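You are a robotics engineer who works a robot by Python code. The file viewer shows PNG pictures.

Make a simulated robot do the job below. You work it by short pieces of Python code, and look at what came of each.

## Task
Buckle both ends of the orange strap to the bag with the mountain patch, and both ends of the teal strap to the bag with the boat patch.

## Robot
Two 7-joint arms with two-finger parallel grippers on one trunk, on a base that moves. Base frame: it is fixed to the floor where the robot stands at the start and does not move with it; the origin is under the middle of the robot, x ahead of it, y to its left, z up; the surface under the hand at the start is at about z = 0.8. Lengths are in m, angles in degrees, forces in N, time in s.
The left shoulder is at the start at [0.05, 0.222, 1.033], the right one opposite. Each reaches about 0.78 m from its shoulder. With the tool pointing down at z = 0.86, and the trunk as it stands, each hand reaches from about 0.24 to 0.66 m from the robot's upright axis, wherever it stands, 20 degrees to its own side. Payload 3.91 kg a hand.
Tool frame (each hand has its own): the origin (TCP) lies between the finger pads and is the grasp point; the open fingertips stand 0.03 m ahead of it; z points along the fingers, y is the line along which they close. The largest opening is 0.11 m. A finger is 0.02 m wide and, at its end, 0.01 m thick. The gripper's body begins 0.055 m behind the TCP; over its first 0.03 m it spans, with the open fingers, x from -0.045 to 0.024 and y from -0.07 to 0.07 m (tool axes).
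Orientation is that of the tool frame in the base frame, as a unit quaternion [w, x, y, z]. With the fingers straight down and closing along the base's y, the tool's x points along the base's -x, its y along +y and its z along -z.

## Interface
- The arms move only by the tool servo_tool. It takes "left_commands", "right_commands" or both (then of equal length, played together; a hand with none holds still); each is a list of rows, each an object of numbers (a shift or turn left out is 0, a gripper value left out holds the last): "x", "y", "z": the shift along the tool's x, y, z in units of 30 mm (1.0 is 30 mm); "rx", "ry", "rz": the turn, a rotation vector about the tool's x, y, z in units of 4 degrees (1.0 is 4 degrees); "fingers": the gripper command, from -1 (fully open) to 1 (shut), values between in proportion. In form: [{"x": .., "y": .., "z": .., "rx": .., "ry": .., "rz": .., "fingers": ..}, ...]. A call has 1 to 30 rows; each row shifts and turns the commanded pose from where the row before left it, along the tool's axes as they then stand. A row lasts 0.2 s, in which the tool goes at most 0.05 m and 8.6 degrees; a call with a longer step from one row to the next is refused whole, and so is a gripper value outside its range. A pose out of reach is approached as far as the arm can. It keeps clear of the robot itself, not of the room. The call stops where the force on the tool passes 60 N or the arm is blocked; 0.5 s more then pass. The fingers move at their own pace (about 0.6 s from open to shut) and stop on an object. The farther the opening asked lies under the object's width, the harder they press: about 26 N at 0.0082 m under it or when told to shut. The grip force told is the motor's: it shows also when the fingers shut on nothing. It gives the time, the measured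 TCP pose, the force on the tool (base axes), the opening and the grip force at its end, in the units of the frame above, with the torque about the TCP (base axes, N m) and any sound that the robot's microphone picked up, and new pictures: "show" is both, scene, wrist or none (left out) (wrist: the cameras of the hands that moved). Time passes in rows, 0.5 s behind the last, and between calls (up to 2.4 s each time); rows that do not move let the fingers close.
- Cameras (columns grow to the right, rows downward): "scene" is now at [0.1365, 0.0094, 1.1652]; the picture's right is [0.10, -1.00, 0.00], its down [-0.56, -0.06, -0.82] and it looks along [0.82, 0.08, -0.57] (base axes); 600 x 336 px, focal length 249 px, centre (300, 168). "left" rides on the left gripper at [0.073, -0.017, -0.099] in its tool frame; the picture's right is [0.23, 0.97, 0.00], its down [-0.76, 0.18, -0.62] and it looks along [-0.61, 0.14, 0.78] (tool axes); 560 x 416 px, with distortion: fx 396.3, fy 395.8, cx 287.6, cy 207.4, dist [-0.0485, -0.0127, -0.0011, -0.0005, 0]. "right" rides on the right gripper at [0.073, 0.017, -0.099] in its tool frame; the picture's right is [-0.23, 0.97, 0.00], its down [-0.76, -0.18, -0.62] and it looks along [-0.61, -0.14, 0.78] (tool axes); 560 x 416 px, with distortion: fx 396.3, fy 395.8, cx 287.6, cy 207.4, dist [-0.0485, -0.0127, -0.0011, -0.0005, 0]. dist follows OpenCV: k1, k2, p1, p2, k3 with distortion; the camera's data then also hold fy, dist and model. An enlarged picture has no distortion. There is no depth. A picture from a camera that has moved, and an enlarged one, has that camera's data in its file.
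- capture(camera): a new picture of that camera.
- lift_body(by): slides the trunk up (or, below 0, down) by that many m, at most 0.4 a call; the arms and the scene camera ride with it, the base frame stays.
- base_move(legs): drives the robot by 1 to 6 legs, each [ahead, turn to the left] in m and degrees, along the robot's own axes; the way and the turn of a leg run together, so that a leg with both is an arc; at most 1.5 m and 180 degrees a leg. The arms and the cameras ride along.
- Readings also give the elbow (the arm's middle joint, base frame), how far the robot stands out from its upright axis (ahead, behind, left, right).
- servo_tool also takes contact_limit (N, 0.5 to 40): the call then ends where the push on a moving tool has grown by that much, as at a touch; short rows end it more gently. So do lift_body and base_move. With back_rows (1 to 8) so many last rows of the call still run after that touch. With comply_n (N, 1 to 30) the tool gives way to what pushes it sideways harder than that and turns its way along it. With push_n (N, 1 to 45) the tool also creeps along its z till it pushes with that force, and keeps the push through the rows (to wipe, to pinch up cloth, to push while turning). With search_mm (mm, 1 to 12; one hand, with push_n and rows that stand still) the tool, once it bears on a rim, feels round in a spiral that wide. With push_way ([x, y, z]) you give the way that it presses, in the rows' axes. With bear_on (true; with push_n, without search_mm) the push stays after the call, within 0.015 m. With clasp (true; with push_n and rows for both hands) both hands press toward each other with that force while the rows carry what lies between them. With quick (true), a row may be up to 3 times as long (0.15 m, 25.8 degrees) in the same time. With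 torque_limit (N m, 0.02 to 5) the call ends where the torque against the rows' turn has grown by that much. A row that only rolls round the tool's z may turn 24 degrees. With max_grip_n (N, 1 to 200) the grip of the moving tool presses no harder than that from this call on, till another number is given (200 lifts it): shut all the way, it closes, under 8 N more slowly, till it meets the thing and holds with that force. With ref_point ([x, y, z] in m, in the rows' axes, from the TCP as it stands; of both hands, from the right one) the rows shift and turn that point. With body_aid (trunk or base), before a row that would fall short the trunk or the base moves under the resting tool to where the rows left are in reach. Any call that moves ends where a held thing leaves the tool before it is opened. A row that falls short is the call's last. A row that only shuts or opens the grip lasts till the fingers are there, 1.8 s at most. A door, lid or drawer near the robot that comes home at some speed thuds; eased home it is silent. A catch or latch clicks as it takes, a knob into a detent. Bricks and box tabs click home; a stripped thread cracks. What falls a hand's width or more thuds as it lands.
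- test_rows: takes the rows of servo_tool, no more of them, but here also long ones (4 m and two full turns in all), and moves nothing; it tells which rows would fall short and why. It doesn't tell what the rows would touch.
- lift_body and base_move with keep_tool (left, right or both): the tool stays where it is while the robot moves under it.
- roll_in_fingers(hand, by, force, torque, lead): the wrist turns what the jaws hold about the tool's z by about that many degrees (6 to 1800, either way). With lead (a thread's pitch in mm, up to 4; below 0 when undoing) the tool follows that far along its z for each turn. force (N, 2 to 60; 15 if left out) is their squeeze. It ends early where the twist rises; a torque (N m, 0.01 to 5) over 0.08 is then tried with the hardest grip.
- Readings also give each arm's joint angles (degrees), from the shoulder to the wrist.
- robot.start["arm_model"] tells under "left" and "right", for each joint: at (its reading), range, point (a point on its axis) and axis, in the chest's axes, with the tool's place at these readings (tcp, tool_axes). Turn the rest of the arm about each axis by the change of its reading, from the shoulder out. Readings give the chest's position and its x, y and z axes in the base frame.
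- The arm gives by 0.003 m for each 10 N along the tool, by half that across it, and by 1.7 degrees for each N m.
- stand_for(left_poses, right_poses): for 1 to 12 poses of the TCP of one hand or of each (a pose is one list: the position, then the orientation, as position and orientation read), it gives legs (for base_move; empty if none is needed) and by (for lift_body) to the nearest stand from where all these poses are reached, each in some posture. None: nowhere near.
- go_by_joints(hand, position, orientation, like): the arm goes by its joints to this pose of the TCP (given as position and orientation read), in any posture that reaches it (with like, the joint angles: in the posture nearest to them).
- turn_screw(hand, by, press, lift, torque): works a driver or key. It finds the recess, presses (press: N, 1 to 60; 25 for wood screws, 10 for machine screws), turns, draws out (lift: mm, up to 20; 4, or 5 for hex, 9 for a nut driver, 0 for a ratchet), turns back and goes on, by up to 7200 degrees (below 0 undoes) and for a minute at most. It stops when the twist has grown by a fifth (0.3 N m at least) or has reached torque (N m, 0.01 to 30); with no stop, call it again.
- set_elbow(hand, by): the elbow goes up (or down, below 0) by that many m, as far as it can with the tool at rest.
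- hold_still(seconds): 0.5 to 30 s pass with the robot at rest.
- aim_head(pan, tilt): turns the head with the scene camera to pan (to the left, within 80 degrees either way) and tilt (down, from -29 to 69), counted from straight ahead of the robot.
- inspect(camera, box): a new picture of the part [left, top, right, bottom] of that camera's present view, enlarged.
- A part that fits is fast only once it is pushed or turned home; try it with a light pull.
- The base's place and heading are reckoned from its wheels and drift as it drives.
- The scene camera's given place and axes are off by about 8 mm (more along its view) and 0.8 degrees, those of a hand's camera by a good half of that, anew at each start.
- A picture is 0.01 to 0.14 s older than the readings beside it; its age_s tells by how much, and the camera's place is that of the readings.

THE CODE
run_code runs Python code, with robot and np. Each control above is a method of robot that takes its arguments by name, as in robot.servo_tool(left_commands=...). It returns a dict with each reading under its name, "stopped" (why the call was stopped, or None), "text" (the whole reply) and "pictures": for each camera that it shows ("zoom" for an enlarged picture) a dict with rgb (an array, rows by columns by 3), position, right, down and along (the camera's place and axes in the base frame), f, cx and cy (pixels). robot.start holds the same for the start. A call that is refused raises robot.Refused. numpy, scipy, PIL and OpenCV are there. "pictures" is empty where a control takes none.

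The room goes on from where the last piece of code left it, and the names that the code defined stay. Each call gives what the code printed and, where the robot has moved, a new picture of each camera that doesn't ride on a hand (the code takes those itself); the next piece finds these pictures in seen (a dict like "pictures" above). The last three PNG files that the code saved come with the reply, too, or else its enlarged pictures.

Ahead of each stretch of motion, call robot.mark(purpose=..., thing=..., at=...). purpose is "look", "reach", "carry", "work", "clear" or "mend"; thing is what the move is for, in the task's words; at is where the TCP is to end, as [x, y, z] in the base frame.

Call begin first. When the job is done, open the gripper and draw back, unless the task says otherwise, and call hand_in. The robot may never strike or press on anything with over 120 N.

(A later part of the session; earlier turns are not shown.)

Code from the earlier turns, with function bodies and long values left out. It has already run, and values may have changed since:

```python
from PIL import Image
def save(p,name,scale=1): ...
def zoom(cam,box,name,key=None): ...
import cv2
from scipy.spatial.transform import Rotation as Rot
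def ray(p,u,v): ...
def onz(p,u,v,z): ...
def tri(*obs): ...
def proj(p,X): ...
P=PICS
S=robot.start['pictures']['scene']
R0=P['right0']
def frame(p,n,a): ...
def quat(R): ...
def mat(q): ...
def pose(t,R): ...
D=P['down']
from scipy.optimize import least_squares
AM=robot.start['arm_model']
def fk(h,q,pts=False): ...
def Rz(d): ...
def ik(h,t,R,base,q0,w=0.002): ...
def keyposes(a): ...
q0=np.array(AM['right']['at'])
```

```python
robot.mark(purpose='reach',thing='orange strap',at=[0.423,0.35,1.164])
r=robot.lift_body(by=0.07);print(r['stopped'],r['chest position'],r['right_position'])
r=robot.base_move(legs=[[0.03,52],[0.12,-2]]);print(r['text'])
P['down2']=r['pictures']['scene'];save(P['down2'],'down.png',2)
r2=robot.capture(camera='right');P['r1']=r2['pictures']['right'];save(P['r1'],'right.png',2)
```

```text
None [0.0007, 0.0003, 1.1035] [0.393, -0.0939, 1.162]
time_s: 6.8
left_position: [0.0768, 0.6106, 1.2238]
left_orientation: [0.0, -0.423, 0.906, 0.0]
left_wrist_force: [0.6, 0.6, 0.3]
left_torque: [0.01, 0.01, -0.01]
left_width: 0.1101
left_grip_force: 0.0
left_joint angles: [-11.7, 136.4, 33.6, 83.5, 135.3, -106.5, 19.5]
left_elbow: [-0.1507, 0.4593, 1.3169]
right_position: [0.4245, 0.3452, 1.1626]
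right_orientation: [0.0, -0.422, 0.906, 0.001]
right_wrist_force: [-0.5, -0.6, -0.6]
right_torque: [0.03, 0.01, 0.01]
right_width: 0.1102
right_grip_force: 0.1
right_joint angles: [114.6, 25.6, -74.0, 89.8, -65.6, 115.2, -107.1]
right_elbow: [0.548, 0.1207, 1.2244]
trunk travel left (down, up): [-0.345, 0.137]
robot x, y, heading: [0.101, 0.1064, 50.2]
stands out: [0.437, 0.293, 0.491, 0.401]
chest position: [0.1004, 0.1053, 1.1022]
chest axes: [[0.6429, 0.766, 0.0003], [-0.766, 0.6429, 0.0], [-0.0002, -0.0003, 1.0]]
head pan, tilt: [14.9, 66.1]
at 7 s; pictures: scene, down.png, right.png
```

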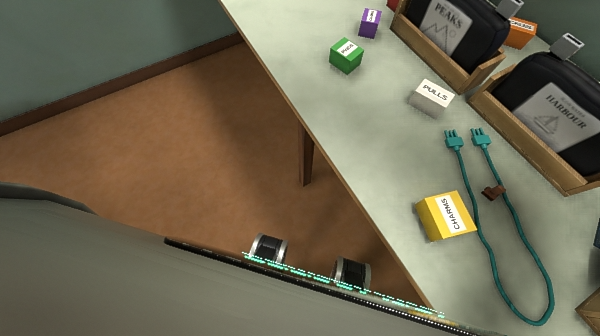

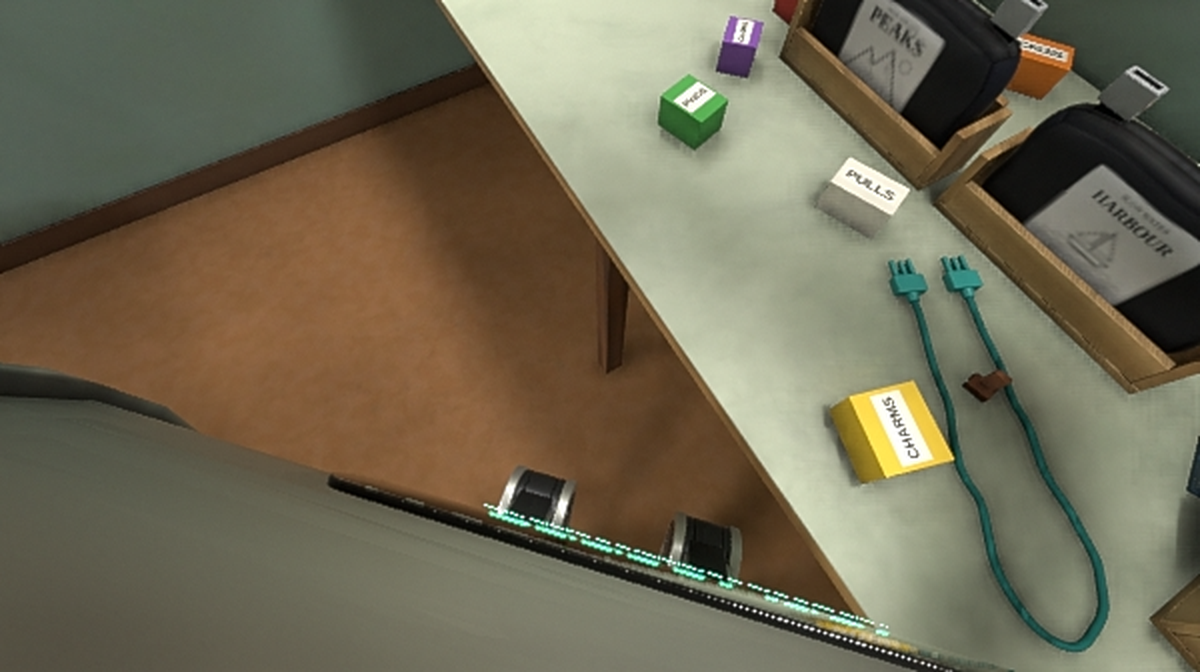

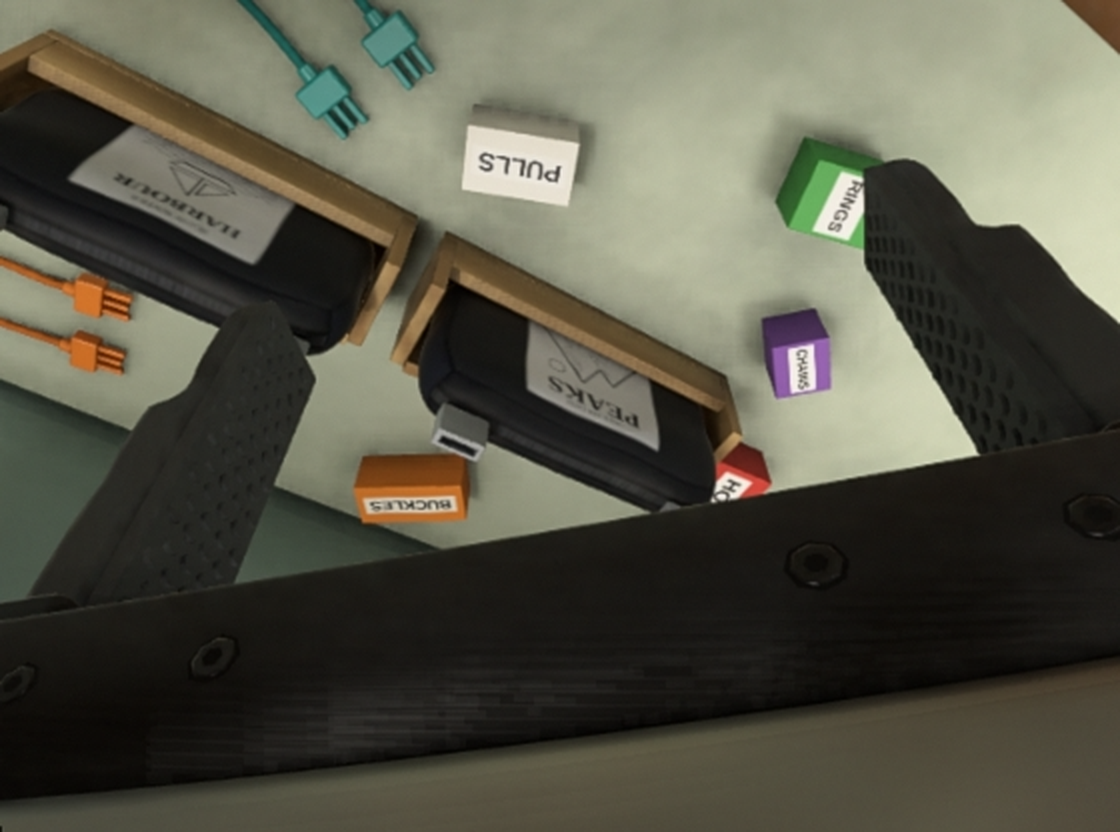

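```python
robot.mark(purpose='look',thing='orange strap and mountain bag',at=r['right_position'])
r=robot.aim_head(pan=-27,tilt=36);P['S1']=r['pictures']['scene']
STATE=r
def toolpose(r,h='right'): return np.array(r[h+'_position']),mat(r[h+'_orientation'])
t,R=toolpose(r)
from PIL import ImageDraw
def overlay(p,pts,name,scale=1,lines=None,col=(255,0,0)):
    im=Image.fromarray(np.asarray(p['rgb']).astype('uint8'))
    if scale!=1: im=im.resize((int(im.width*scale),int(im.height*scale)),Image.LANCZOS)
    d=ImageDraw.Draw(im)
    for u,v in (proj(p,np.array(pts))+0.5)*scale-0.5:
        d.ellipse([u-2,v-2,u+2,v+2],outline=col)
    for L in (lines or []):
        d.line([tuple(x) for x in (proj(p,np.array(L))+0.5)*scale-0.5],fill=col)
    im.save(name)
fp=[t+R@np.array([x,y,z]) for x in(-.01,.01) for y in(-.055,.055) for z in(0.03,0,-0.03)]
overlay(P['r1'],fp,'right.png',2)
zoom('right',[0,115,93,190],'r1_or.png');zoom('right',[135,0,228,75],'r1_teal.png');zoom('right',[168,190,261,265],'r1_s2.png')
```

```text
r1_or.png (414, 560, 3) {'position': array([0.3647, 0.2992, 1.2629]), 'right': array([-0.599 ,  0.8007,  0.0001]), 'down': array([0.6262, 0.4685, 0.6232]), 'along': array([ 0.499 ,  0.3734, -0.7821]), 'f': np.float64(2101.8), 'cx': np.float64(1591.3), 'cy': np.float64(506.4), 'age_s': np.float64(0.085)}
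r1_teal.png (414, 560, 3) {'position': array([0.3647, 0.2992, 1.2629]), 'right': array([-0.599 ,  0.8007,  0.0001]), 'down': array([0.6262, 0.4685, 0.6232]), 'along': array([ 0.499 ,  0.3734, -0.7821]), 'f': np.float64(2076.5), 'cx': np.float64(845.6), 'cy': np.float64(1111.9), 'age_s': np.float64(0.085)}
r1_s2.png (414, 560, 3) {'position': array([0.3647, 0.2992, 1.2629]), 'right': array([-0.599 ,  0.8007,  0.0001]), 'down': array([0.6262, 0.4685, 0.6232]), 'along': array([ 0.499 ,  0.3734, -0.7821]), 'f': np.float64(2171.5), 'cx': np.float64(682.2), 'cy': np.float64(95.4), 'age_s': np.float64(0.085)}
at 8 s; pictures: scene, r1_or.png, r1_teal.png, r1_s2.png
```

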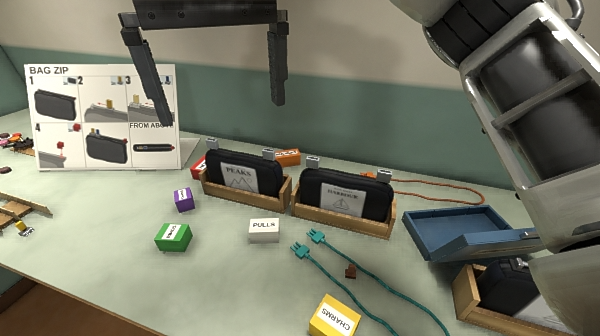

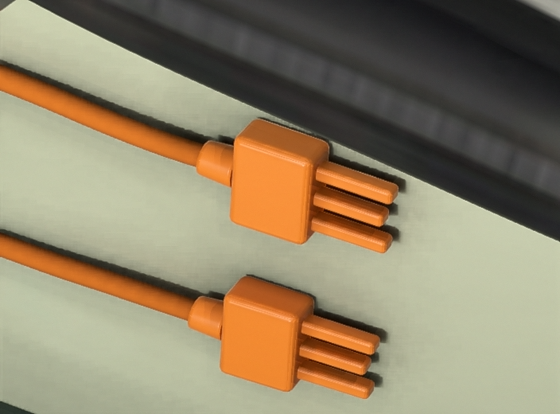

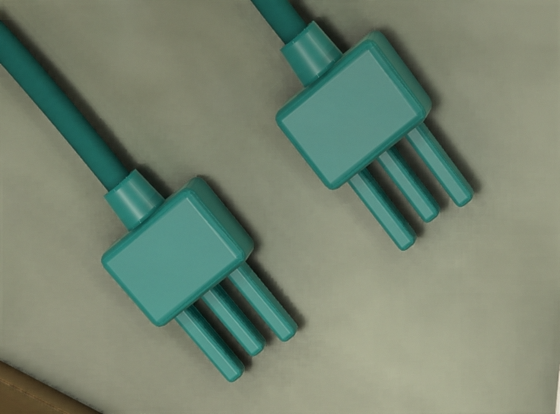

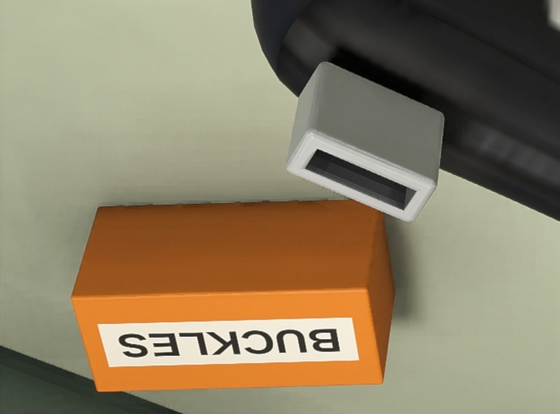

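View /workdir/runs/start0/right.png

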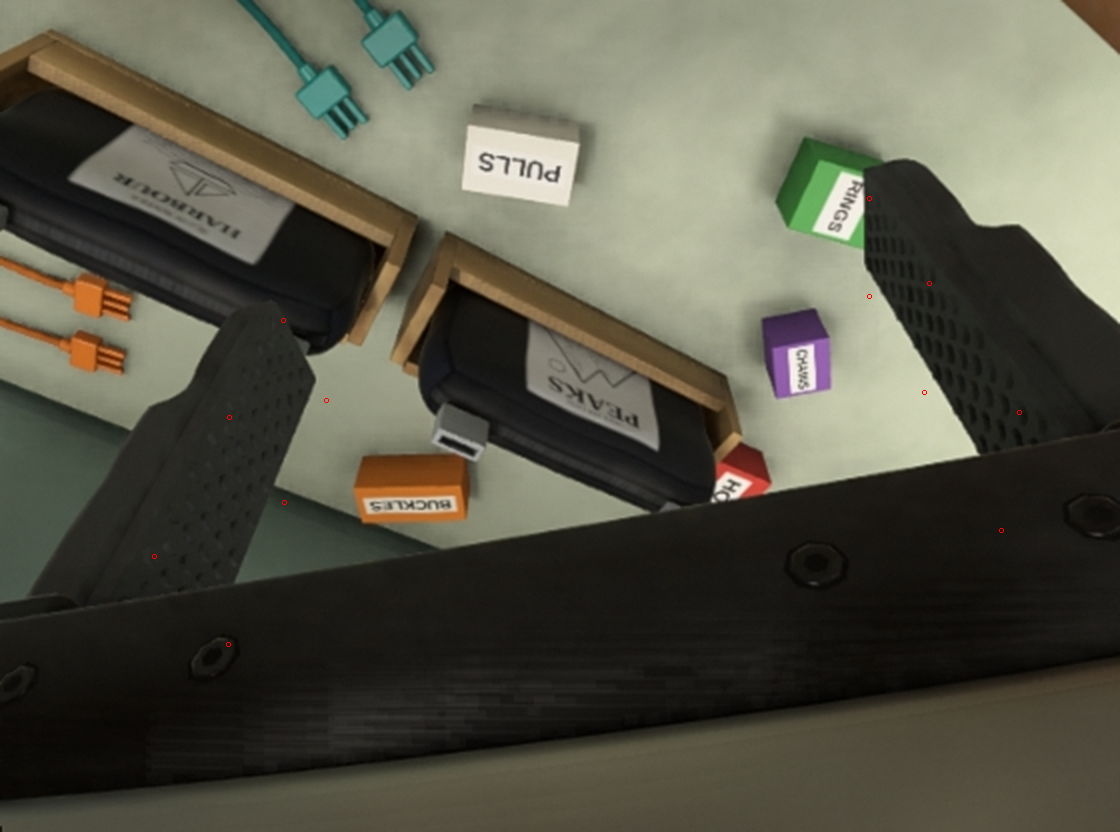

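```python
p=P['r1_teal.png']
c=[onz(p,*x,0.812) for x in [(273,114),(364,42),(425,115),(333,192)]];print(c,[np.linalg.norm(c[i]-c[(i+1)%4]) for i in range(4)])
c2=[onz(p,*x,0.808) for x in [(410,247),(434,219),(467,204)]];print(c2,np.linalg.norm(c2[0]-c2[2]))
p=P['r1_s2.png']
c=[onz(p,*x,0.952) for x in [(317,148),(417,191),(404,210),(305,168)]];print('slot',c,[np.linalg.norm(c[i]-c[(i+1)%4]) for i in range(4)])
c=[onz(p,*x,0.952) for x in [(309,127),(438,182),(412,223),(285,168)]];print('outer',c,[np.linalg.norm(c[i]-c[(i+1)%4]) for i in range(4)])
p=P['r1_or.png']
for cs in ([(233,138),(313,162),(306,244),(228,222)],[(225,293),(301,319),(293,393),(219,370)]):
    c=[onz(p,*x,0.812) for x in cs];print(np.mean(c,0),c,[np.linalg.norm(c[i]-c[(i+1)%4]) for i in range(4)])
zoom('scene',[110,0,230,135],'f1.png');zoom('scene',[230,0,330,112],'f2.png');zoom('scene',[345,160,505,250],'f3.png')
```

```text
[array([0.5161, 0.269 , 0.812 ]), array([0.4936, 0.2773, 0.812 ]), array([0.498 , 0.2935, 0.812 ]), array([0.5221, 0.2856, 0.812 ])] [np.float64(0.024044404843273474), np.float64(0.016831516726692235), np.float64(0.02535512657128929), np.float64(0.017733030050803174)]
[array([0.5236, 0.3037, 0.808 ]), array([0.5157, 0.3049, 0.808 ]), array([0.509 , 0.3089, 0.808 ])] 0.01554019464248276
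slot [array([0.6139, 0.4006, 0.952 ]), array([0.6118, 0.4212, 0.952 ]), array([0.6173, 0.4218, 0.952 ]), array([0.6195, 0.4013, 0.952 ])] [np.float64(0.020785016951650824), np.float64(0.005591881048110219), np.float64(0.020669129522796925), np.float64(0.005632359052143258)]
outer [array([0.6105, 0.3968, 0.952 ]), array([0.6075, 0.4232, 0.952 ]), array([0.6192, 0.4249, 0.952 ]), array([0.6218, 0.3983, 0.952 ])] [np.float64(0.026601882264226495), np.float64(0.011868289749965559), np.float64(0.026698814309795694), np.float64(0.011429916343434493)]
[0.7675 0.1962 0.812 ] [array([0.7574, 0.1848, 0.812 ]), array([0.7526, 0.2021, 0.812 ]), array([0.7774, 0.2076, 0.812 ]), array([0.7825, 0.1903, 0.812 ])] [np.float64(0.018003540949770948), np.float64(0.025411478126026583), np.float64(0.018045050488671853), np.float64(0.025641428267137188)]
[0.8156 0.2068 0.812 ] [array([0.8046, 0.1954, 0.812 ]), array([0.8012, 0.2131, 0.812 ]), array([0.8263, 0.2182, 0.812 ]), array([0.8303, 0.2006, 0.812 ])] [np.float64(0.018077218136860137), np.float64(0.025699589697015055), np.float64(0.01803452095274992), np.float64(0.02625602017560132)]
f1.png (336, 600, 3) {'position': array([0.2151, 0.1735, 1.2328]), 'right': array([ 0.3895, -0.921 ,  0.    ]), 'down': array([-0.541 , -0.2288, -0.8093]), 'along': array([ 0.7454,  0.3153, -0.5874]), 'f': np.float64(618.9), 'cx': np.float64(623.6), 'cy': np.float64(418.1), 'age_s': np.float64(0.077)}
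f2.png (336, 600, 3) {'position': array([0.2151, 0.1735, 1.2328]), 'right': array([ 0.3895, -0.921 ,  0.    ]), 'down': array([-0.541 , -0.2288, -0.8093]), 'along': array([ 0.7454,  0.3153, -0.5874]), 'f': np.float64(746.0), 'cx': np.float64(360.0), 'cy': np.float64(504.0), 'age_s': np.float64(0.077)}
f3.png (336, 600, 3) {'position': array([0.2151, 0.1735, 1.2328]), 'right': array([ 0.3895, -0.921 ,  0.    ]), 'down': array([-0.541 , -0.2288, -0.8093]), 'along': array([ 0.7454,  0.3153, -0.5874]), 'f': np.float64(928.4), 'cx': np.float64(-166.7), 'cy': np.float64(29.9), 'age_s': np.float64(0.077)}
at 8 s; pictures: f1.png, f2.png, f3.png
```

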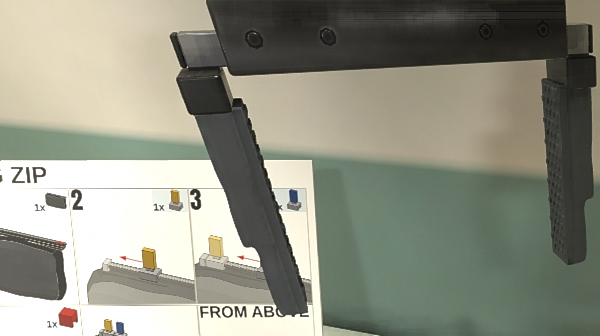

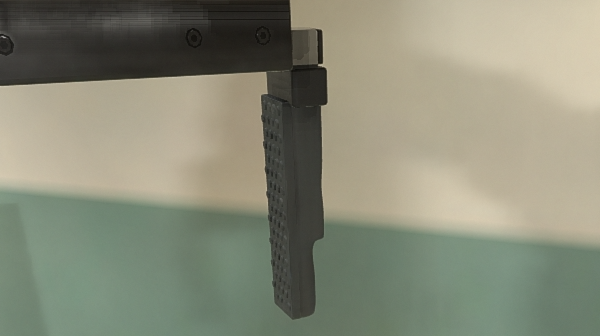

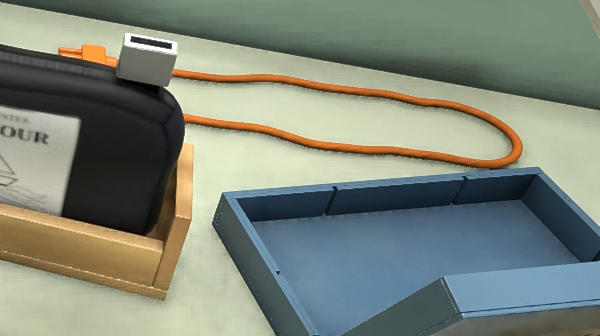

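```python
from scipy.spatial.transform import RotationSpline, Slerp
from scipy.interpolate import CubicSpline
def fcmd(w): return float(np.clip(1-w/0.055,-1,1))
def rows_from(t0,R0,poses,fing=None):
    rows=[];t,R=t0,R0
    for i,(t1,R1) in enumerate(poses):
        d=R.T@(t1-t)/0.03;rv=np.degrees(Rot.from_matrix(R.T@R1).as_rotvec())/4
        row=dict(x=float(d[0]),y=float(d[1]),z=float(d[2]),rx=float(rv[0]),ry=float(rv[1]),rz=float(rv[2]))
        if fing is not None: row['fingers']=float(fing[i] if np.ndim(fing) else fing)
        rows.append(row);t,R=t1,R1
    return rows
def path(t0,R0,wps,step=0.03,rstep=7.0,ease=True):
    ts=[t0]+[np.array(w[0],float) for w in wps];Rs=[R0]+[w[1] for w in wps]
    s=[0]
    for i in range(1,len(ts)):
        s.append(s[-1]+max(np.linalg.norm(ts[i]-ts[i-1])/step,np.degrees(Rot.from_matrix(Rs[i-1].T@Rs[i]).magnitude())/rstep,1e-3))
    s=np.array(s)
    if len(ts)>2:
        ct=CubicSpline(s,np.array(ts),bc_type='natural');cr=RotationSpline(s,Rot.from_matrix(np.array(Rs)))
    else:
        ct=lambda x:ts[0]+(ts[1]-ts[0])*x/s[1];cr=Slerp(s,Rot.from_matrix(np.array(Rs)))
    n=int(np.ceil(s[-1]))+(1 if ease and s[-1]>1.5 else 0)
    while True:
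        w=np.ones(n)
        if ease and n>2: w[0]=w[-1]=0.5
        u=np.minimum(np.cumsum(w)/w.sum()*s[-1],s[-1])
        ps=[(ct(x),cr(x).as_matrix()) for x in u]
        rw=rows_from(t0,R0,ps)
        if all(np.linalg.norm([q['x'],q['y'],q['z']])*0.03<0.048 and np.linalg.norm([q['rx'],q['ry'],q['rz']])*4<8.4 for q in rw): return ps
        n+=1
# nominal camera mount from the start's picture
t,R=toolpose(robot.start)
CAMR=np.c_[R.T@R0['right'],R.T@R0['down'],R.T@R0['along']];CAMT=R.T@(R0['position']-t);print(CAMR,CAMT)
t,R=toolpose(STATE);p=P['r1_or.png']
print(np.c_[R.T@p['right'],R.T@p['down'],R.T@p['along']],R.T@(p['position']-t))
A_T=32
pD=np.array([-0.2,0.98,0]);pD/=np.linalg.norm(pD)
RD=frame(pD,[0,0,1],A_T)
def yawtilt(az,a): return frame([np.cos(np.radians(az)),np.sin(np.radians(az)),0],[0,0,1],a)
W1=([0.57,0.31,1.12],yawtilt(185,5));W2=([0.70,0.24,1.06],yawtilt(140,18));W3=([0.765,0.18,0.95],RD);W4=(np.array([0.768,0.192,0.807])-0.03*RD[:,2],RD)
ps=path(t,R,[W1,W2,W3,W4]);print(len(ps))
print(robot.test_rows(right_commands=rows_from(t,R,ps))['text'])
```

```text
[[-0.2292 -0.7594 -0.609 ]
 [ 0.9734 -0.1793 -0.1425]
 [-0.001  -0.6254  0.7803]] [ 0.0745  0.0175 -0.0982]
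[[-0.2275 -0.7621 -0.6063]
 [ 0.9737 -0.1768 -0.1431]
 [ 0.0019 -0.6229  0.7824]] [ 0.0743  0.0164 -0.1004]
25
every row is in reach
at 8 s; pictures: scene
```

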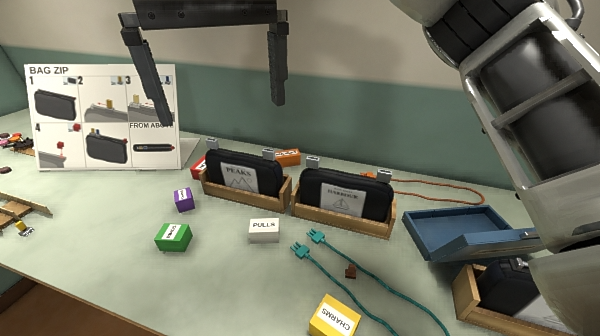

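```python
def bright(p,name,g=0.55):
    a=(np.asarray(p['rgb'])/255.)**g*255;Image.fromarray(a.astype('uint8')).resize((1120,828),Image.LANCZOS).save(name)
p=zoom('right',[85,140,178,215],'ftL.png');bright(p,'ftL.png')
p=zoom('right',[410,70,503,145],'ftR.png');bright(p,'ftR.png')
```

```text
ftL.png (414, 560, 3) {'position': array([0.3647, 0.2992, 1.2629]), 'right': array([-0.599 ,  0.8007,  0.0001]), 'down': array([0.6262, 0.4685, 0.6232]), 'along': array([ 0.499 ,  0.3734, -0.7821]), 'f': np.float64(2151.9), 'cx': np.float64(1136.7), 'cy': np.float64(370.9), 'age_s': np.float64(0.085)}
ftR.png (414, 560, 3) {'position': array([0.3647, 0.2992, 1.2629]), 'right': array([-0.599 ,  0.8007,  0.0001]), 'down': array([0.6262, 0.4685, 0.6232]), 'along': array([ 0.499 ,  0.3734, -0.7821]), 'f': np.float64(2104.1), 'cx': np.float64(-633.0), 'cy': np.float64(747.0), 'age_s': np.float64(0.085)}
at 8 s; pictures: ftL.png, ftR.png
```

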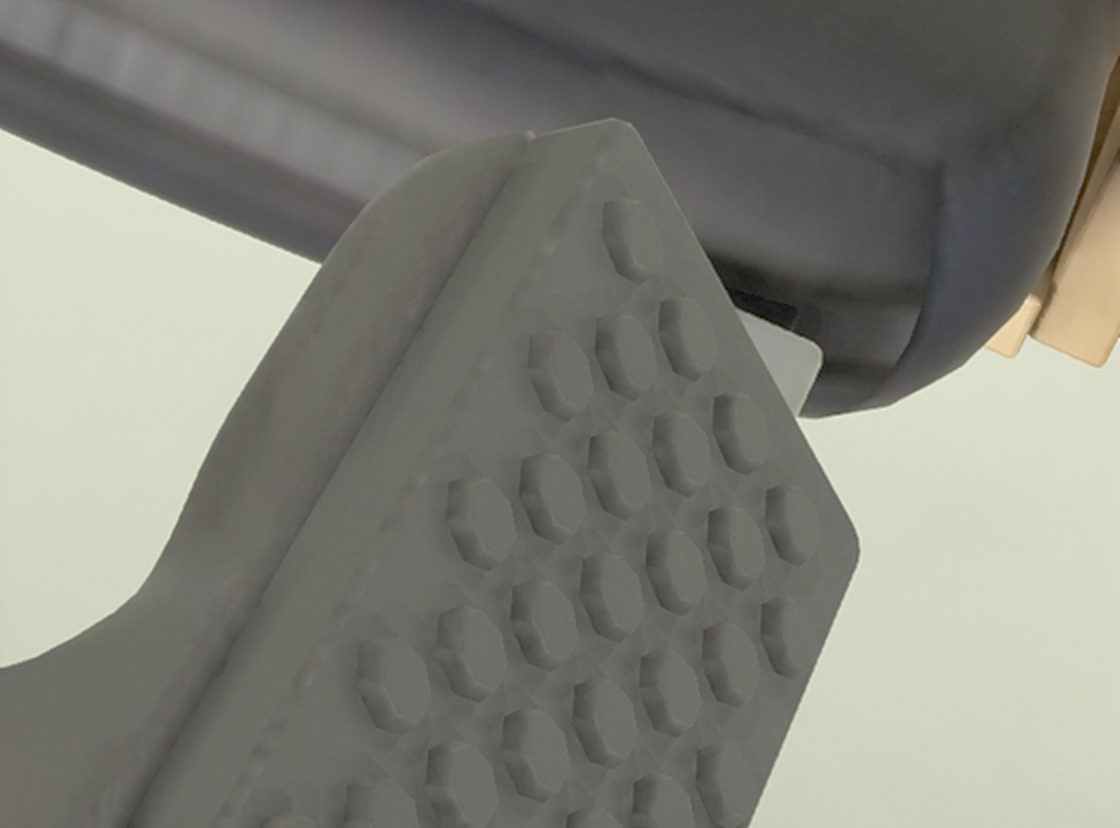

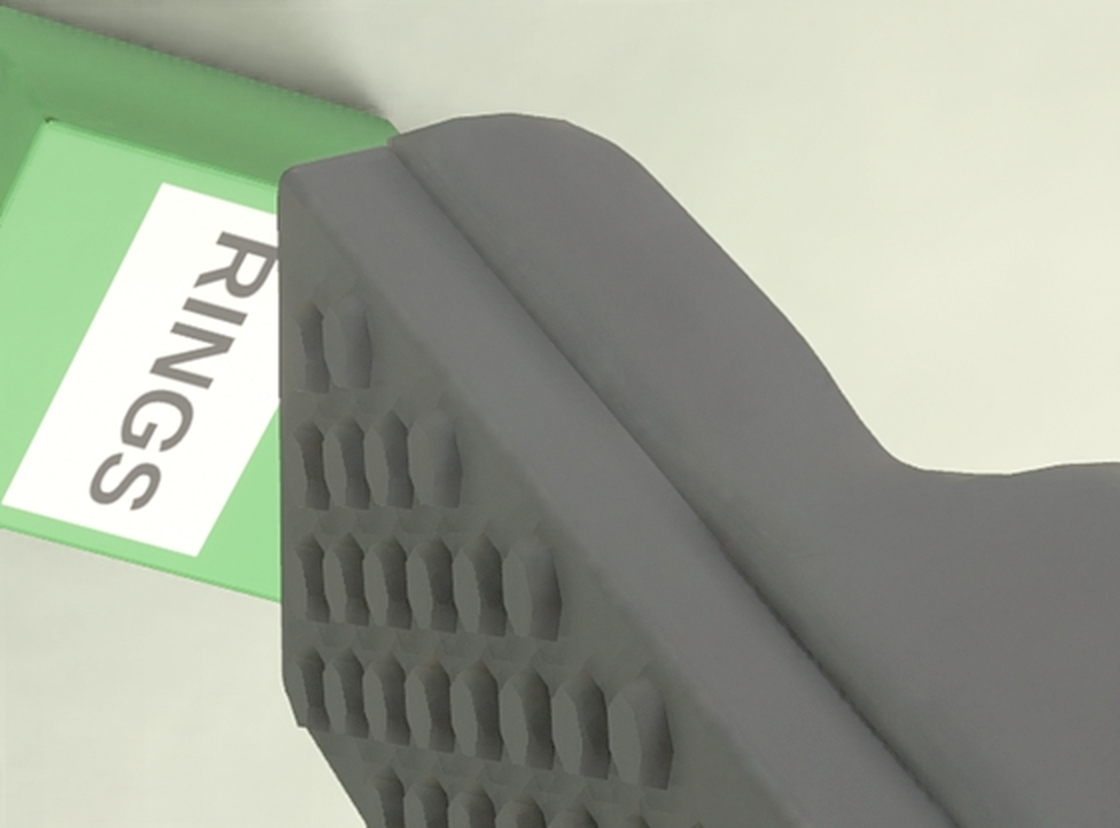

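```python
def ortho(M):
    u,s,v=np.linalg.svd(M);return u@v
CAMR=ortho(np.c_[[-0.2291,0.9734,0],[-0.7607,-0.1791,-0.6238],[-0.6073,-0.1427,0.7815]]);CAMT=np.array([0.073,0.017,-0.099])
def nrm(p,u,v): return np.array([(u-p['cx'])/p['f'],(v-p['cy'])/p['f']])
h2=lambda u:(u+0.5)/2-0.5
FOBS=[((1,-1),nrm(P['ftL.png'],h2(626),h2(118))),((-1,-1),nrm(P['ftL.png'],h2(862),h2(543))),((1,1),nrm(P['ftR.png'],h2(279),h2(172))),((-1,1),nrm(P['ftR.png'],h2(285),h2(695)))]
def camf(x): return CAMT+x[:3],CAMR@Rot.from_rotvec(x[3:6]).as_matrix()
def fres(x,hw,zt=0.03):
    ct,cR=camf(x);o=[]
    for (sx,sy),ob in FOBS:
        X=cR.T@(np.array([sx*hw,sy*0.0553,zt])-ct);o+=list((X[:2]/X[2]-ob)*2100)
    return np.array(o)
s=least_squares(lambda x:np.r_[fres(x,x[6])/2,x[3:6]/np.radians(0.3)],np.r_[np.zeros(6),0.01],x_scale=0.001)
print(s.x[:3],np.degrees(s.x[3:6]),s.x[6],s.fun)
CAL=s.x[:6].copy()
def go(wps,fing=None,step=0.03,rstep=7.0,ease=True,frm=None,**kw):
    global STATE,CMD
    t0,R0_=frm if frm is not None else CMD
    ps=path(t0,R0_,wps,step,rstep,ease)
    if fing is not None and np.ndim(fing): fing=np.linspace(fing[0],fing[1],len(ps)+1)[1:]
    rw=rows_from(t0,R0_,ps,fing)
    STATE=r=robot.servo_tool(right_commands=rw,**kw);CMD=ps[-1]
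    t,R=toolpose(r)
    print('rows',len(rw),'stopped',r['stopped'],'pos',t,'err mm',np.round((t-CMD[0])*1000,1),'rot err',np.round(np.degrees(Rot.from_matrix(R@CMD[1].T).as_rotvec()),2))
    print(' F',r['right_wrist_force'],'T',r['right_torque'],'w',r['right_width'],'g',r['right_grip_force'],'q',r['right_joint angles'],'elbow',r['right_elbow'],'chest',r['chest position'])
    return r
def cap(key,cam='right',scale=2):
    p=robot.capture(camera=cam)['pictures'][cam];P[key]=p;p['cmd']=CMD;save(p,key+'.png',scale);return p
CMD=(np.array([0.4243,0.3455,1.1632]),ortho(np.c_[P['r1_or.png']['right'],P['r1_or.png']['down'],P['r1_or.png']['along']])@CAMR.T)
print(CMD, P['r1_or.png']['position']-CMD[1]@CAMT)
robot.mark(purpose='reach',thing='orange strap, first end',at=[float(v) for v in W4[0]])
r=go([W1],fing=-1)
cap('r2')
```

```text
[-0.002   0.0018 -0.003 ] [ 0.0091 -0.1046  0.3284] 0.009555500908642491 [-0.0188 -0.537  -0.0496  0.2847 -0.0285  0.4372  0.094  -0.2101  0.0305 -0.3487  1.0947]
(array([0.4243, 0.3455, 1.1632]), array([[-0.6422, -0.7665, -0.0006],
       [-0.7665,  0.6422, -0.0005],
       [ 0.0008,  0.0002, -1.    ]])) [0.4245 0.3442 1.1638]
rows 8 stopped None pos [0.5713 0.3102 1.1197] err mm [ 1.3  0.2 -0.3] rot err [-0.13 -0.07 -0.06]
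 F [0.7, -0.6, 1.1] T [0.02, -0.03, -0.04] w 0.1102 g 0.1 q [121.0, 42.3, -97.8, 82.1, -63.6, 106.4, -92.1] elbow [0.5755, 0.0337, 1.2236] chest [0.1018, 0.1058, 1.1039]
at 10 s; pictures: scene, r2.png
```

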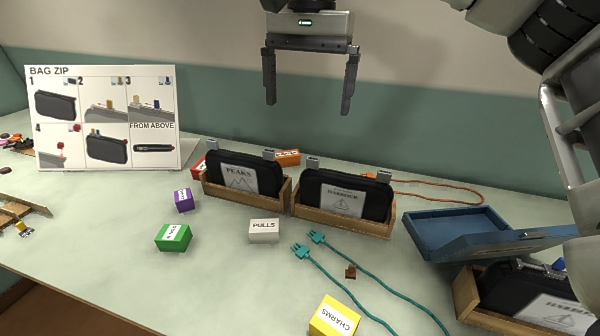

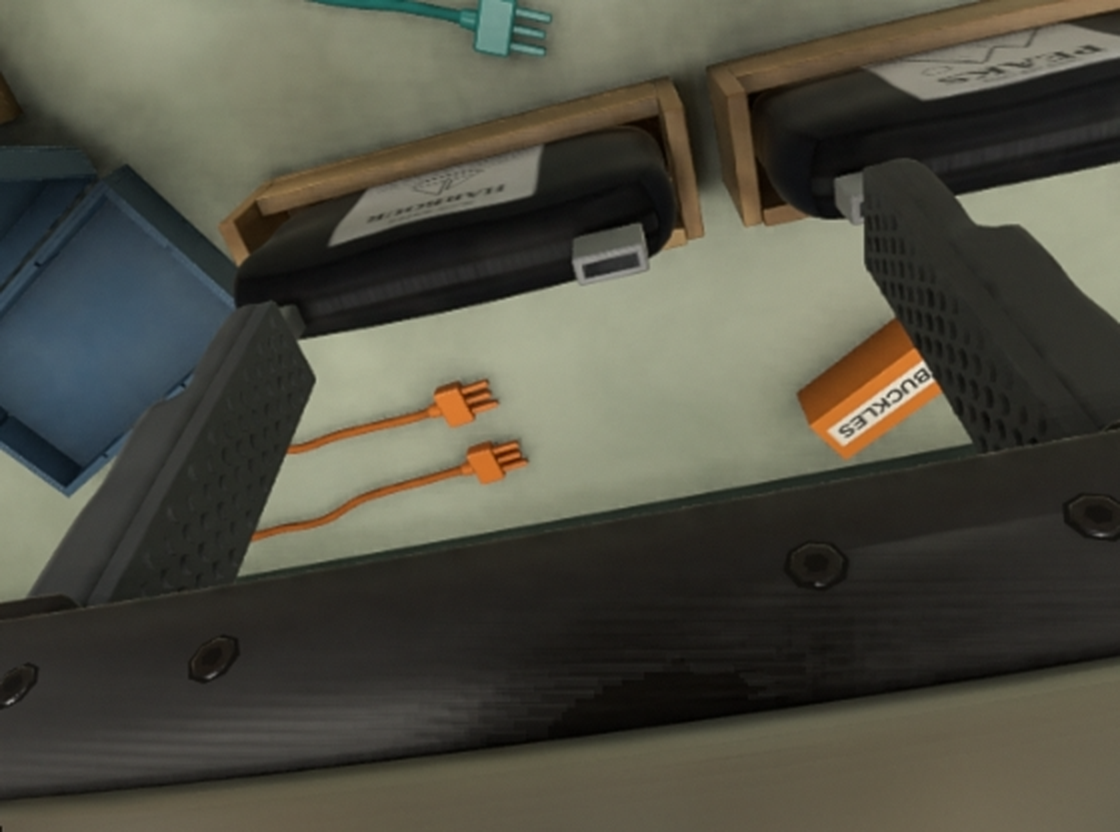

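```python
def zc(key,X=None,uv=None,cam='right',base=None,w=94):
    if uv is None: uv=proj(P[base],X)[0]
    W,H=(560,416) if cam!='scene' else (600,336)
    hh=w*H/W;l=float(np.clip(uv[0]-w/2,0,W-w));tp=float(np.clip(uv[1]-hh/2,0,H-hh))
    p=robot.inspect(camera=cam,box=[l,tp,l+w,tp+hh])['pictures']['zoom'];P[key]=p;p['cmd']=CMD;save(p,key+'.png');return p
for k in ['r1','r1_or.png','r1_teal.png','r1_s2.png']: P[k]['cmd']=(np.array([0.4243,0.3455,1.1632]),ortho(np.c_[P['r1_or.png']['right'],P['r1_or.png']['down'],P['r1_or.png']['along']])@CAMR.T)
zc('r2_or',uv=(238,216));zc('r2_s3',uv=(305,127));zc('r2_teal',uv=(255,15))
r=go([W2],fing=-1)
cap('r3')
```

```text
rows 8 stopped None pos [0.6996 0.2395 1.0604] err mm [-0.4 -0.5  0.4] rot err [ 0.16 -0.05 -0.05]
 F [0.2, 0.6, 0.6] T [-0.01, 0.0, -0.02] w 0.1102 g 0.0 q [115.4, 58.3, -102.6, 69.7, -62.9, 98.9, -75.5] elbow [0.5902, -0.0342, 1.1731] chest [0.1007, 0.1054, 1.1023]
at 12 s; pictures: scene, r2_s3.png, r2_teal.png, r3.png
```

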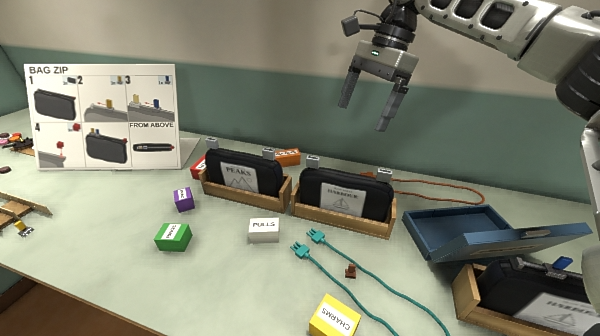

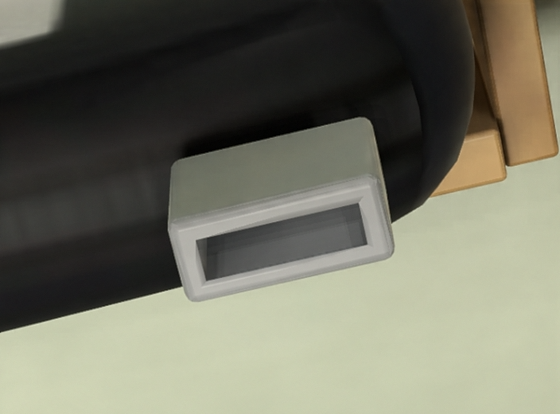

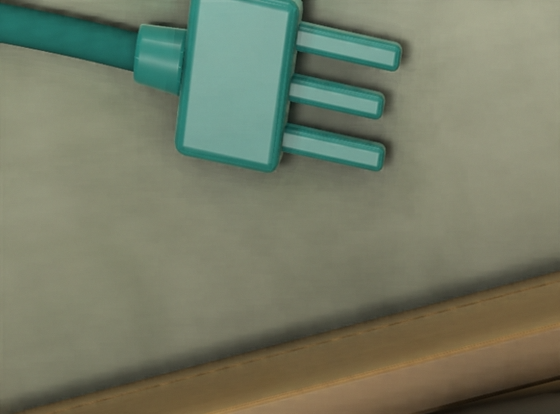

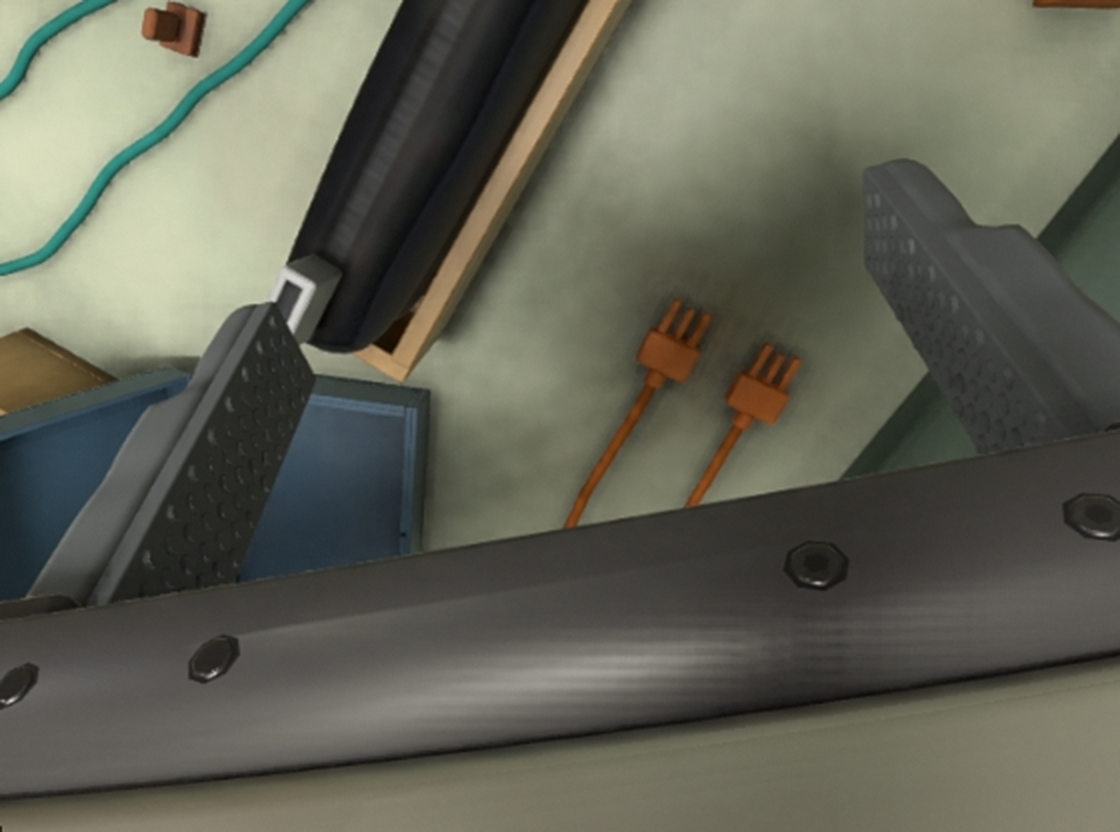

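```python
zc('r3_or',uv=(360,182),w=110)
import itertools
def sph(n=26):
    v=np.array([c for c in itertools.product([-1,0,1],repeat=3) if any(c)],float);return v/np.linalg.norm(v,axis=1)[:,None]
SP=sph();SG=np.array(list(itertools.product([-1,1],repeat=3)),float)
def rbox(c,h,r):
    c=np.array(c);h=np.array(h);o=[]
    for s in SG:
        v=SP[(SP*s>=0).all(1)];o.append(c+s*(h-r)+r*v)
    return np.vstack(o)
DN=['Lb','Wb','Tb','r','c','pw','pt','Lp','Lm','rc','Lc']
DIM=np.array([18,25,12,1.3,7.8,4.0,4.4,18,16.5,4.2,7.5])/1000
def plugparts(d):
    Lb,Wb,Tb,r,c,pw,pt,Lp,Lm,rc,Lc=d
    a=np.linspace(0,2*np.pi,20,endpoint=False)
    col=np.vstack([np.c_[np.full(20,-Lb+0.002),rc*1.05*np.cos(a),rc*1.05*np.sin(a)],np.c_[np.full(20,-Lb-Lc),0.88*rc*np.cos(a),0.88*rc*np.sin(a)]])
    return [rbox([-Lb/2,0,0],[Lb/2,Wb/2,Tb/2],r),rbox([Lp/2-.002,c,0],[Lp/2+.002,pw/2,pt/2],0.001),rbox([Lp/2-.002,-c,0],[Lp/2+.002,pw/2,pt/2],0.001),rbox([Lm/2-.002,0,0],[Lm/2+.002,pw/2,pt/2],0.001),col]
def hull(uv):
    i=cv2.convexHull(uv.astype(np.float32),returnPoints=False).ravel();return uv[i]
def sdist(H,pts):
    a=H;b=np.roll(H,-1,0);e=b-a;L2=(e**2).sum(1)+1e-12
    d=pts[:,None,:]-a[None];tt=np.clip((d*e).sum(2)/L2,0,1)
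    dist=np.linalg.norm(d-tt[...,None]*e,axis=2).min(1)
    cr=e[None,:,0]*d[...,1]-e[None,:,1]*d[...,0]
    ins=(cr>=-1e-9).all(1)|(cr<=1e-9).all(1)
    return np.where(ins,-dist,dist)
def cproj(p,Xc): return np.c_[p['f']*Xc[:,0]/Xc[:,2]+p['cx'],p['f']*Xc[:,1]/Xc[:,2]+p['cy']]
def cmask(p,col):
    a=cv2.GaussianBlur(np.asarray(p['rgb']).astype(np.float32),(0,0),0.8);R_,G,B=a[...,0],a[...,1],a[...,2]
    if col=='o': return (R_-G)/(R_+G+25)>0.13
    return (np.minimum(G,B)-R_)/(R_+G+25)>0.06
def contour(p,col,step=2):
    m=cmask(p,col).astype(np.uint8);m=cv2.resize(m,None,fx=2,fy=2,interpolation=cv2.INTER_NEAREST)
    cs,_=cv2.findContours(m,cv2.RETR_LIST,cv2.CHAIN_APPROX_NONE)
    pts=np.vstack([c[:,0,:] for c in cs if len(c)>60]).astype(float);pts=(pts+0.5)/2-0.5
    H,W=p['rgb'].shape[:2];pts=pts[(pts[:,0]>2)&(pts[:,0]<W-3)&(pts[:,1]>2)&(pts[:,1]<H-3)]
    return pts[::step*2]
def toolof(p):
    """tool pose from the picture's own camera data, averaged with the commanded pose"""
    R=ortho(np.c_[p['right'],p['down'],p['along']])@CAMR.T;t=np.array(p['position'])-R@CAMT
    if 'cmd' in p and not p.get('loaded'):
        tc,Rc=p['cmd'];return 0.35*t+0.65*tc,ortho(0.5*R+0.5*Rc)
    return t,R
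def campose(p,cal=None,dx=None):
    t,R=toolof(p);ct,cR=camf(CAL if cal is None else cal)
    if dx is not None: t=t+dx[:3];R=Rot.from_rotvec(dx[3:]).as_matrix()@R
    return t+R@ct,R@cR
def cp(p):
    o,Rc=campose(p);q=dict(p);q.update(position=o,right=Rc[:,0],down=Rc[:,1],along=Rc[:,2]);return q
def hulls(p,parts,t,R,cam):
    o,Rc=cam;return [hull(cproj(p,((V@R.T+t)-o)@Rc)) for V in parts]
def sil(p,parts,t,R,cam,pts): return np.min([sdist(H,pts) for H in hulls(p,parts,t,R,cam)],0)
def pick(p,pts,t,R,cam,tol,d=None):
    d=DIM if d is None else d
    s=sil(p,plugparts(d),t,R,cam,pts)
    cord=hulls(p,[rbox([-d[0]-d[10]-0.02+0.0015,0,0],[0.02,0.008,0.005],0.0005)],t,R,cam)[0]
    return pts[(abs(s)<tol)&(sdist(cord,pts)>0)]
def draw(p,HH,name,pts=None,scale=2):
    im=Image.fromarray(np.asarray(p['rgb']).astype('uint8'));im=im.resize((im.width*scale,im.height*scale),Image.LANCZOS);d=ImageDraw.Draw(im)
    for H in HH:
        Q=(np.vstack([H,H[:1]])+0.5)*scale-0.5;d.line([tuple(x) for x in Q],fill=(0,60,255))
    if pts is not None:
        for u,v in (pts+0.5)*scale-0.5: d.point((u,v),fill=(255,255,0))
    im.save(name)
def Rplug(yaw,pitch=0,roll=0): return Rot.from_euler('ZYX',[yaw,pitch,roll]).as_matrix()
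print(tri((cp(P['r1_or.png']),270,191),(cp(P['r2_or']),*np.array([0,0])+proj(P['r2_or'],onz(P['r2'],225,204,0.812))[0]),(cp(P['r3_or']),*proj(P['r3_or'],onz(P['r3'],333,178,0.812))[0])))
print(tri((cp(P['r1_or.png']),260,343),(cp(P['r2_or']),*np.array([0,0])+proj(P['r2_or'],onz(P['r2'],242,233,0.812))[0]),(cp(P['r3_or']),*proj(P['r3_or'],onz(P['r3'],379,199,0.812))[0])))
for k in ['r1_or.png','r2_or','r3_or']:
    draw(P[k],[],'o_'+k.replace('.png','')+'.png',contour(P[k],'o',1))
```

```text
(array([0.7636, 0.1995, 0.8153]), [0.0012, 0.0015, 0.0021])
(array([0.8119, 0.2103, 0.8146]), [0.0017, 0.0013, 0.0023])
at 12 s; pictures: o_r1_or.png, o_r2_or.png, o_r3_or.png
```

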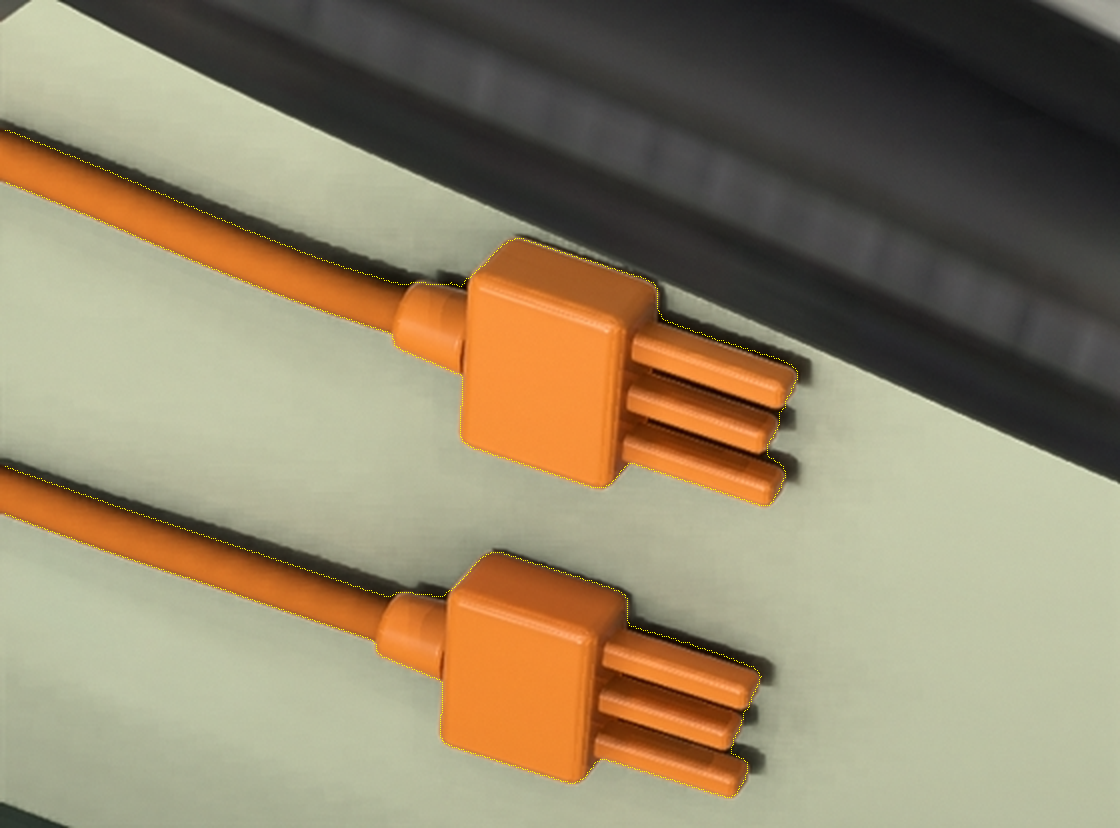

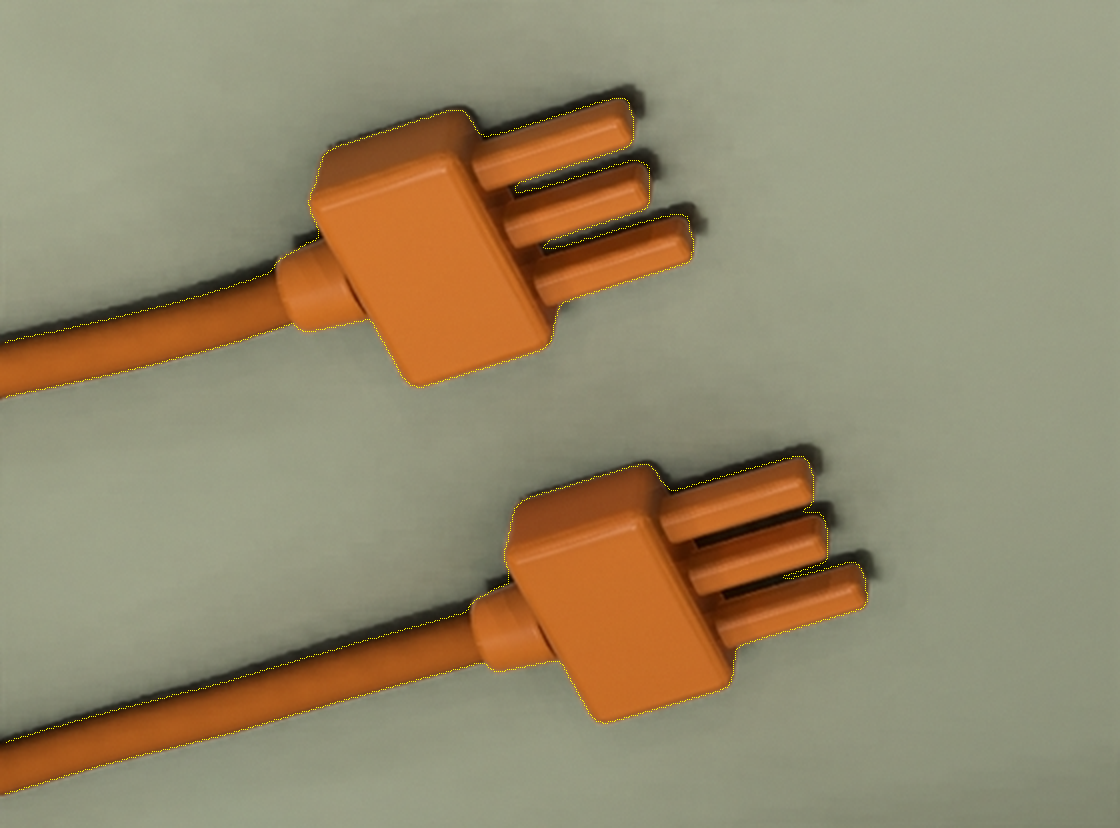

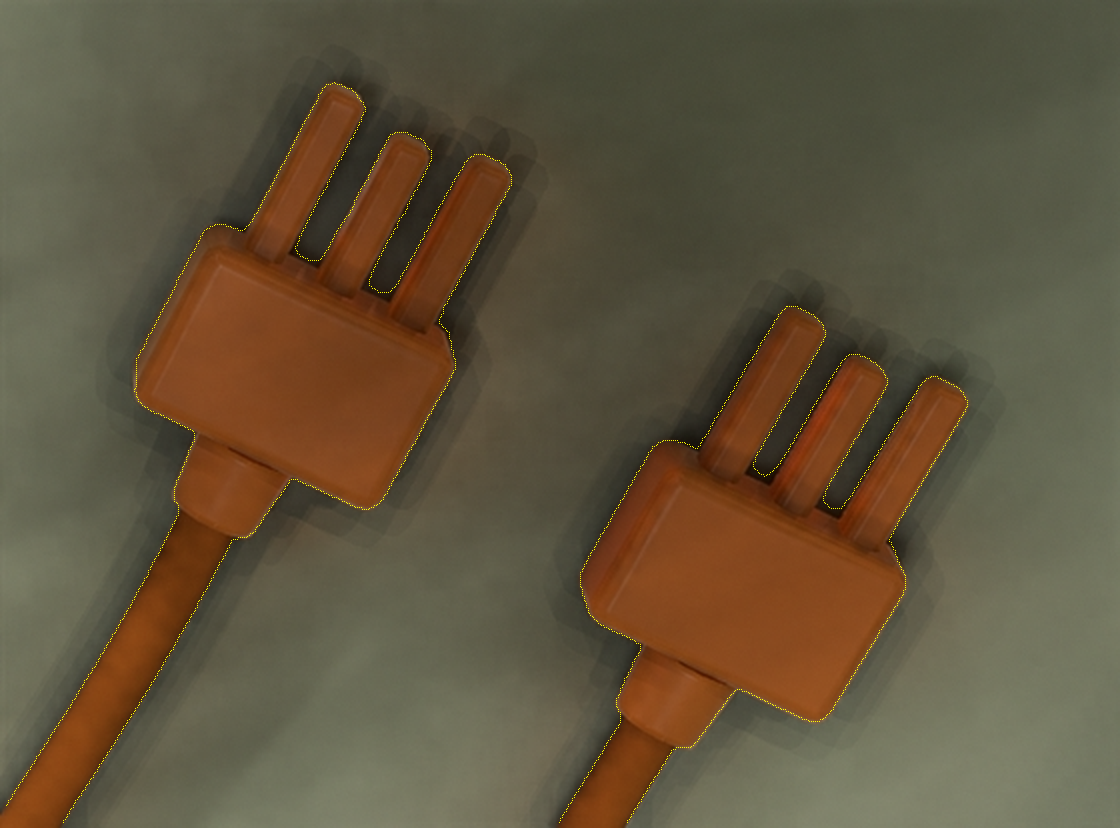

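```python
def grasp_pose(t,R,a=A_T,clear=0.0012,back=0.0018):
    Rt=frame(R[:,0],R[:,2],a);ar=np.radians(a)
    tip=t+R@np.array([-(back+0.0096*np.cos(ar)),0,-DIM[2]/2+clear+0.0096*np.sin(ar)])
    return tip-0.03*Rt[:,2],Rt
RDp=Rplug(np.radians(103));tD=np.array([0.7645,0.1985,0.808])+0.009*RDp[:,0]
g,Rg=grasp_pose(tD,RDp);print(g)
r=go([(g+[0,0,0.085],Rg)],fing=(-1,fcmd(0.045)))
cap('r4')
uv=proj(cp(P['r4']),[[0.789,0.205,0.81]])[0]
zc('r4_or',uv=uv,w=170)
```

```text
[0.7683 0.1821 0.8337]
rows 7 stopped None pos [0.7666 0.1808 0.9192] err mm [-1.7 -1.3  0.5] rot err [ 0.08 -0.05  0.16]
 F [0.6, 0.2, 0.4] T [0.02, 0.02, 0.02] w 0.0449 g 0.1 q [99.4, 75.7, -106.7, 73.1, -56.9, 67.0, -63.8] elbow [0.58, -0.1084, 1.1112] chest [0.1008, 0.1054, 1.1024]
at 14 s; pictures: scene, r4.png, r4_or.png
```

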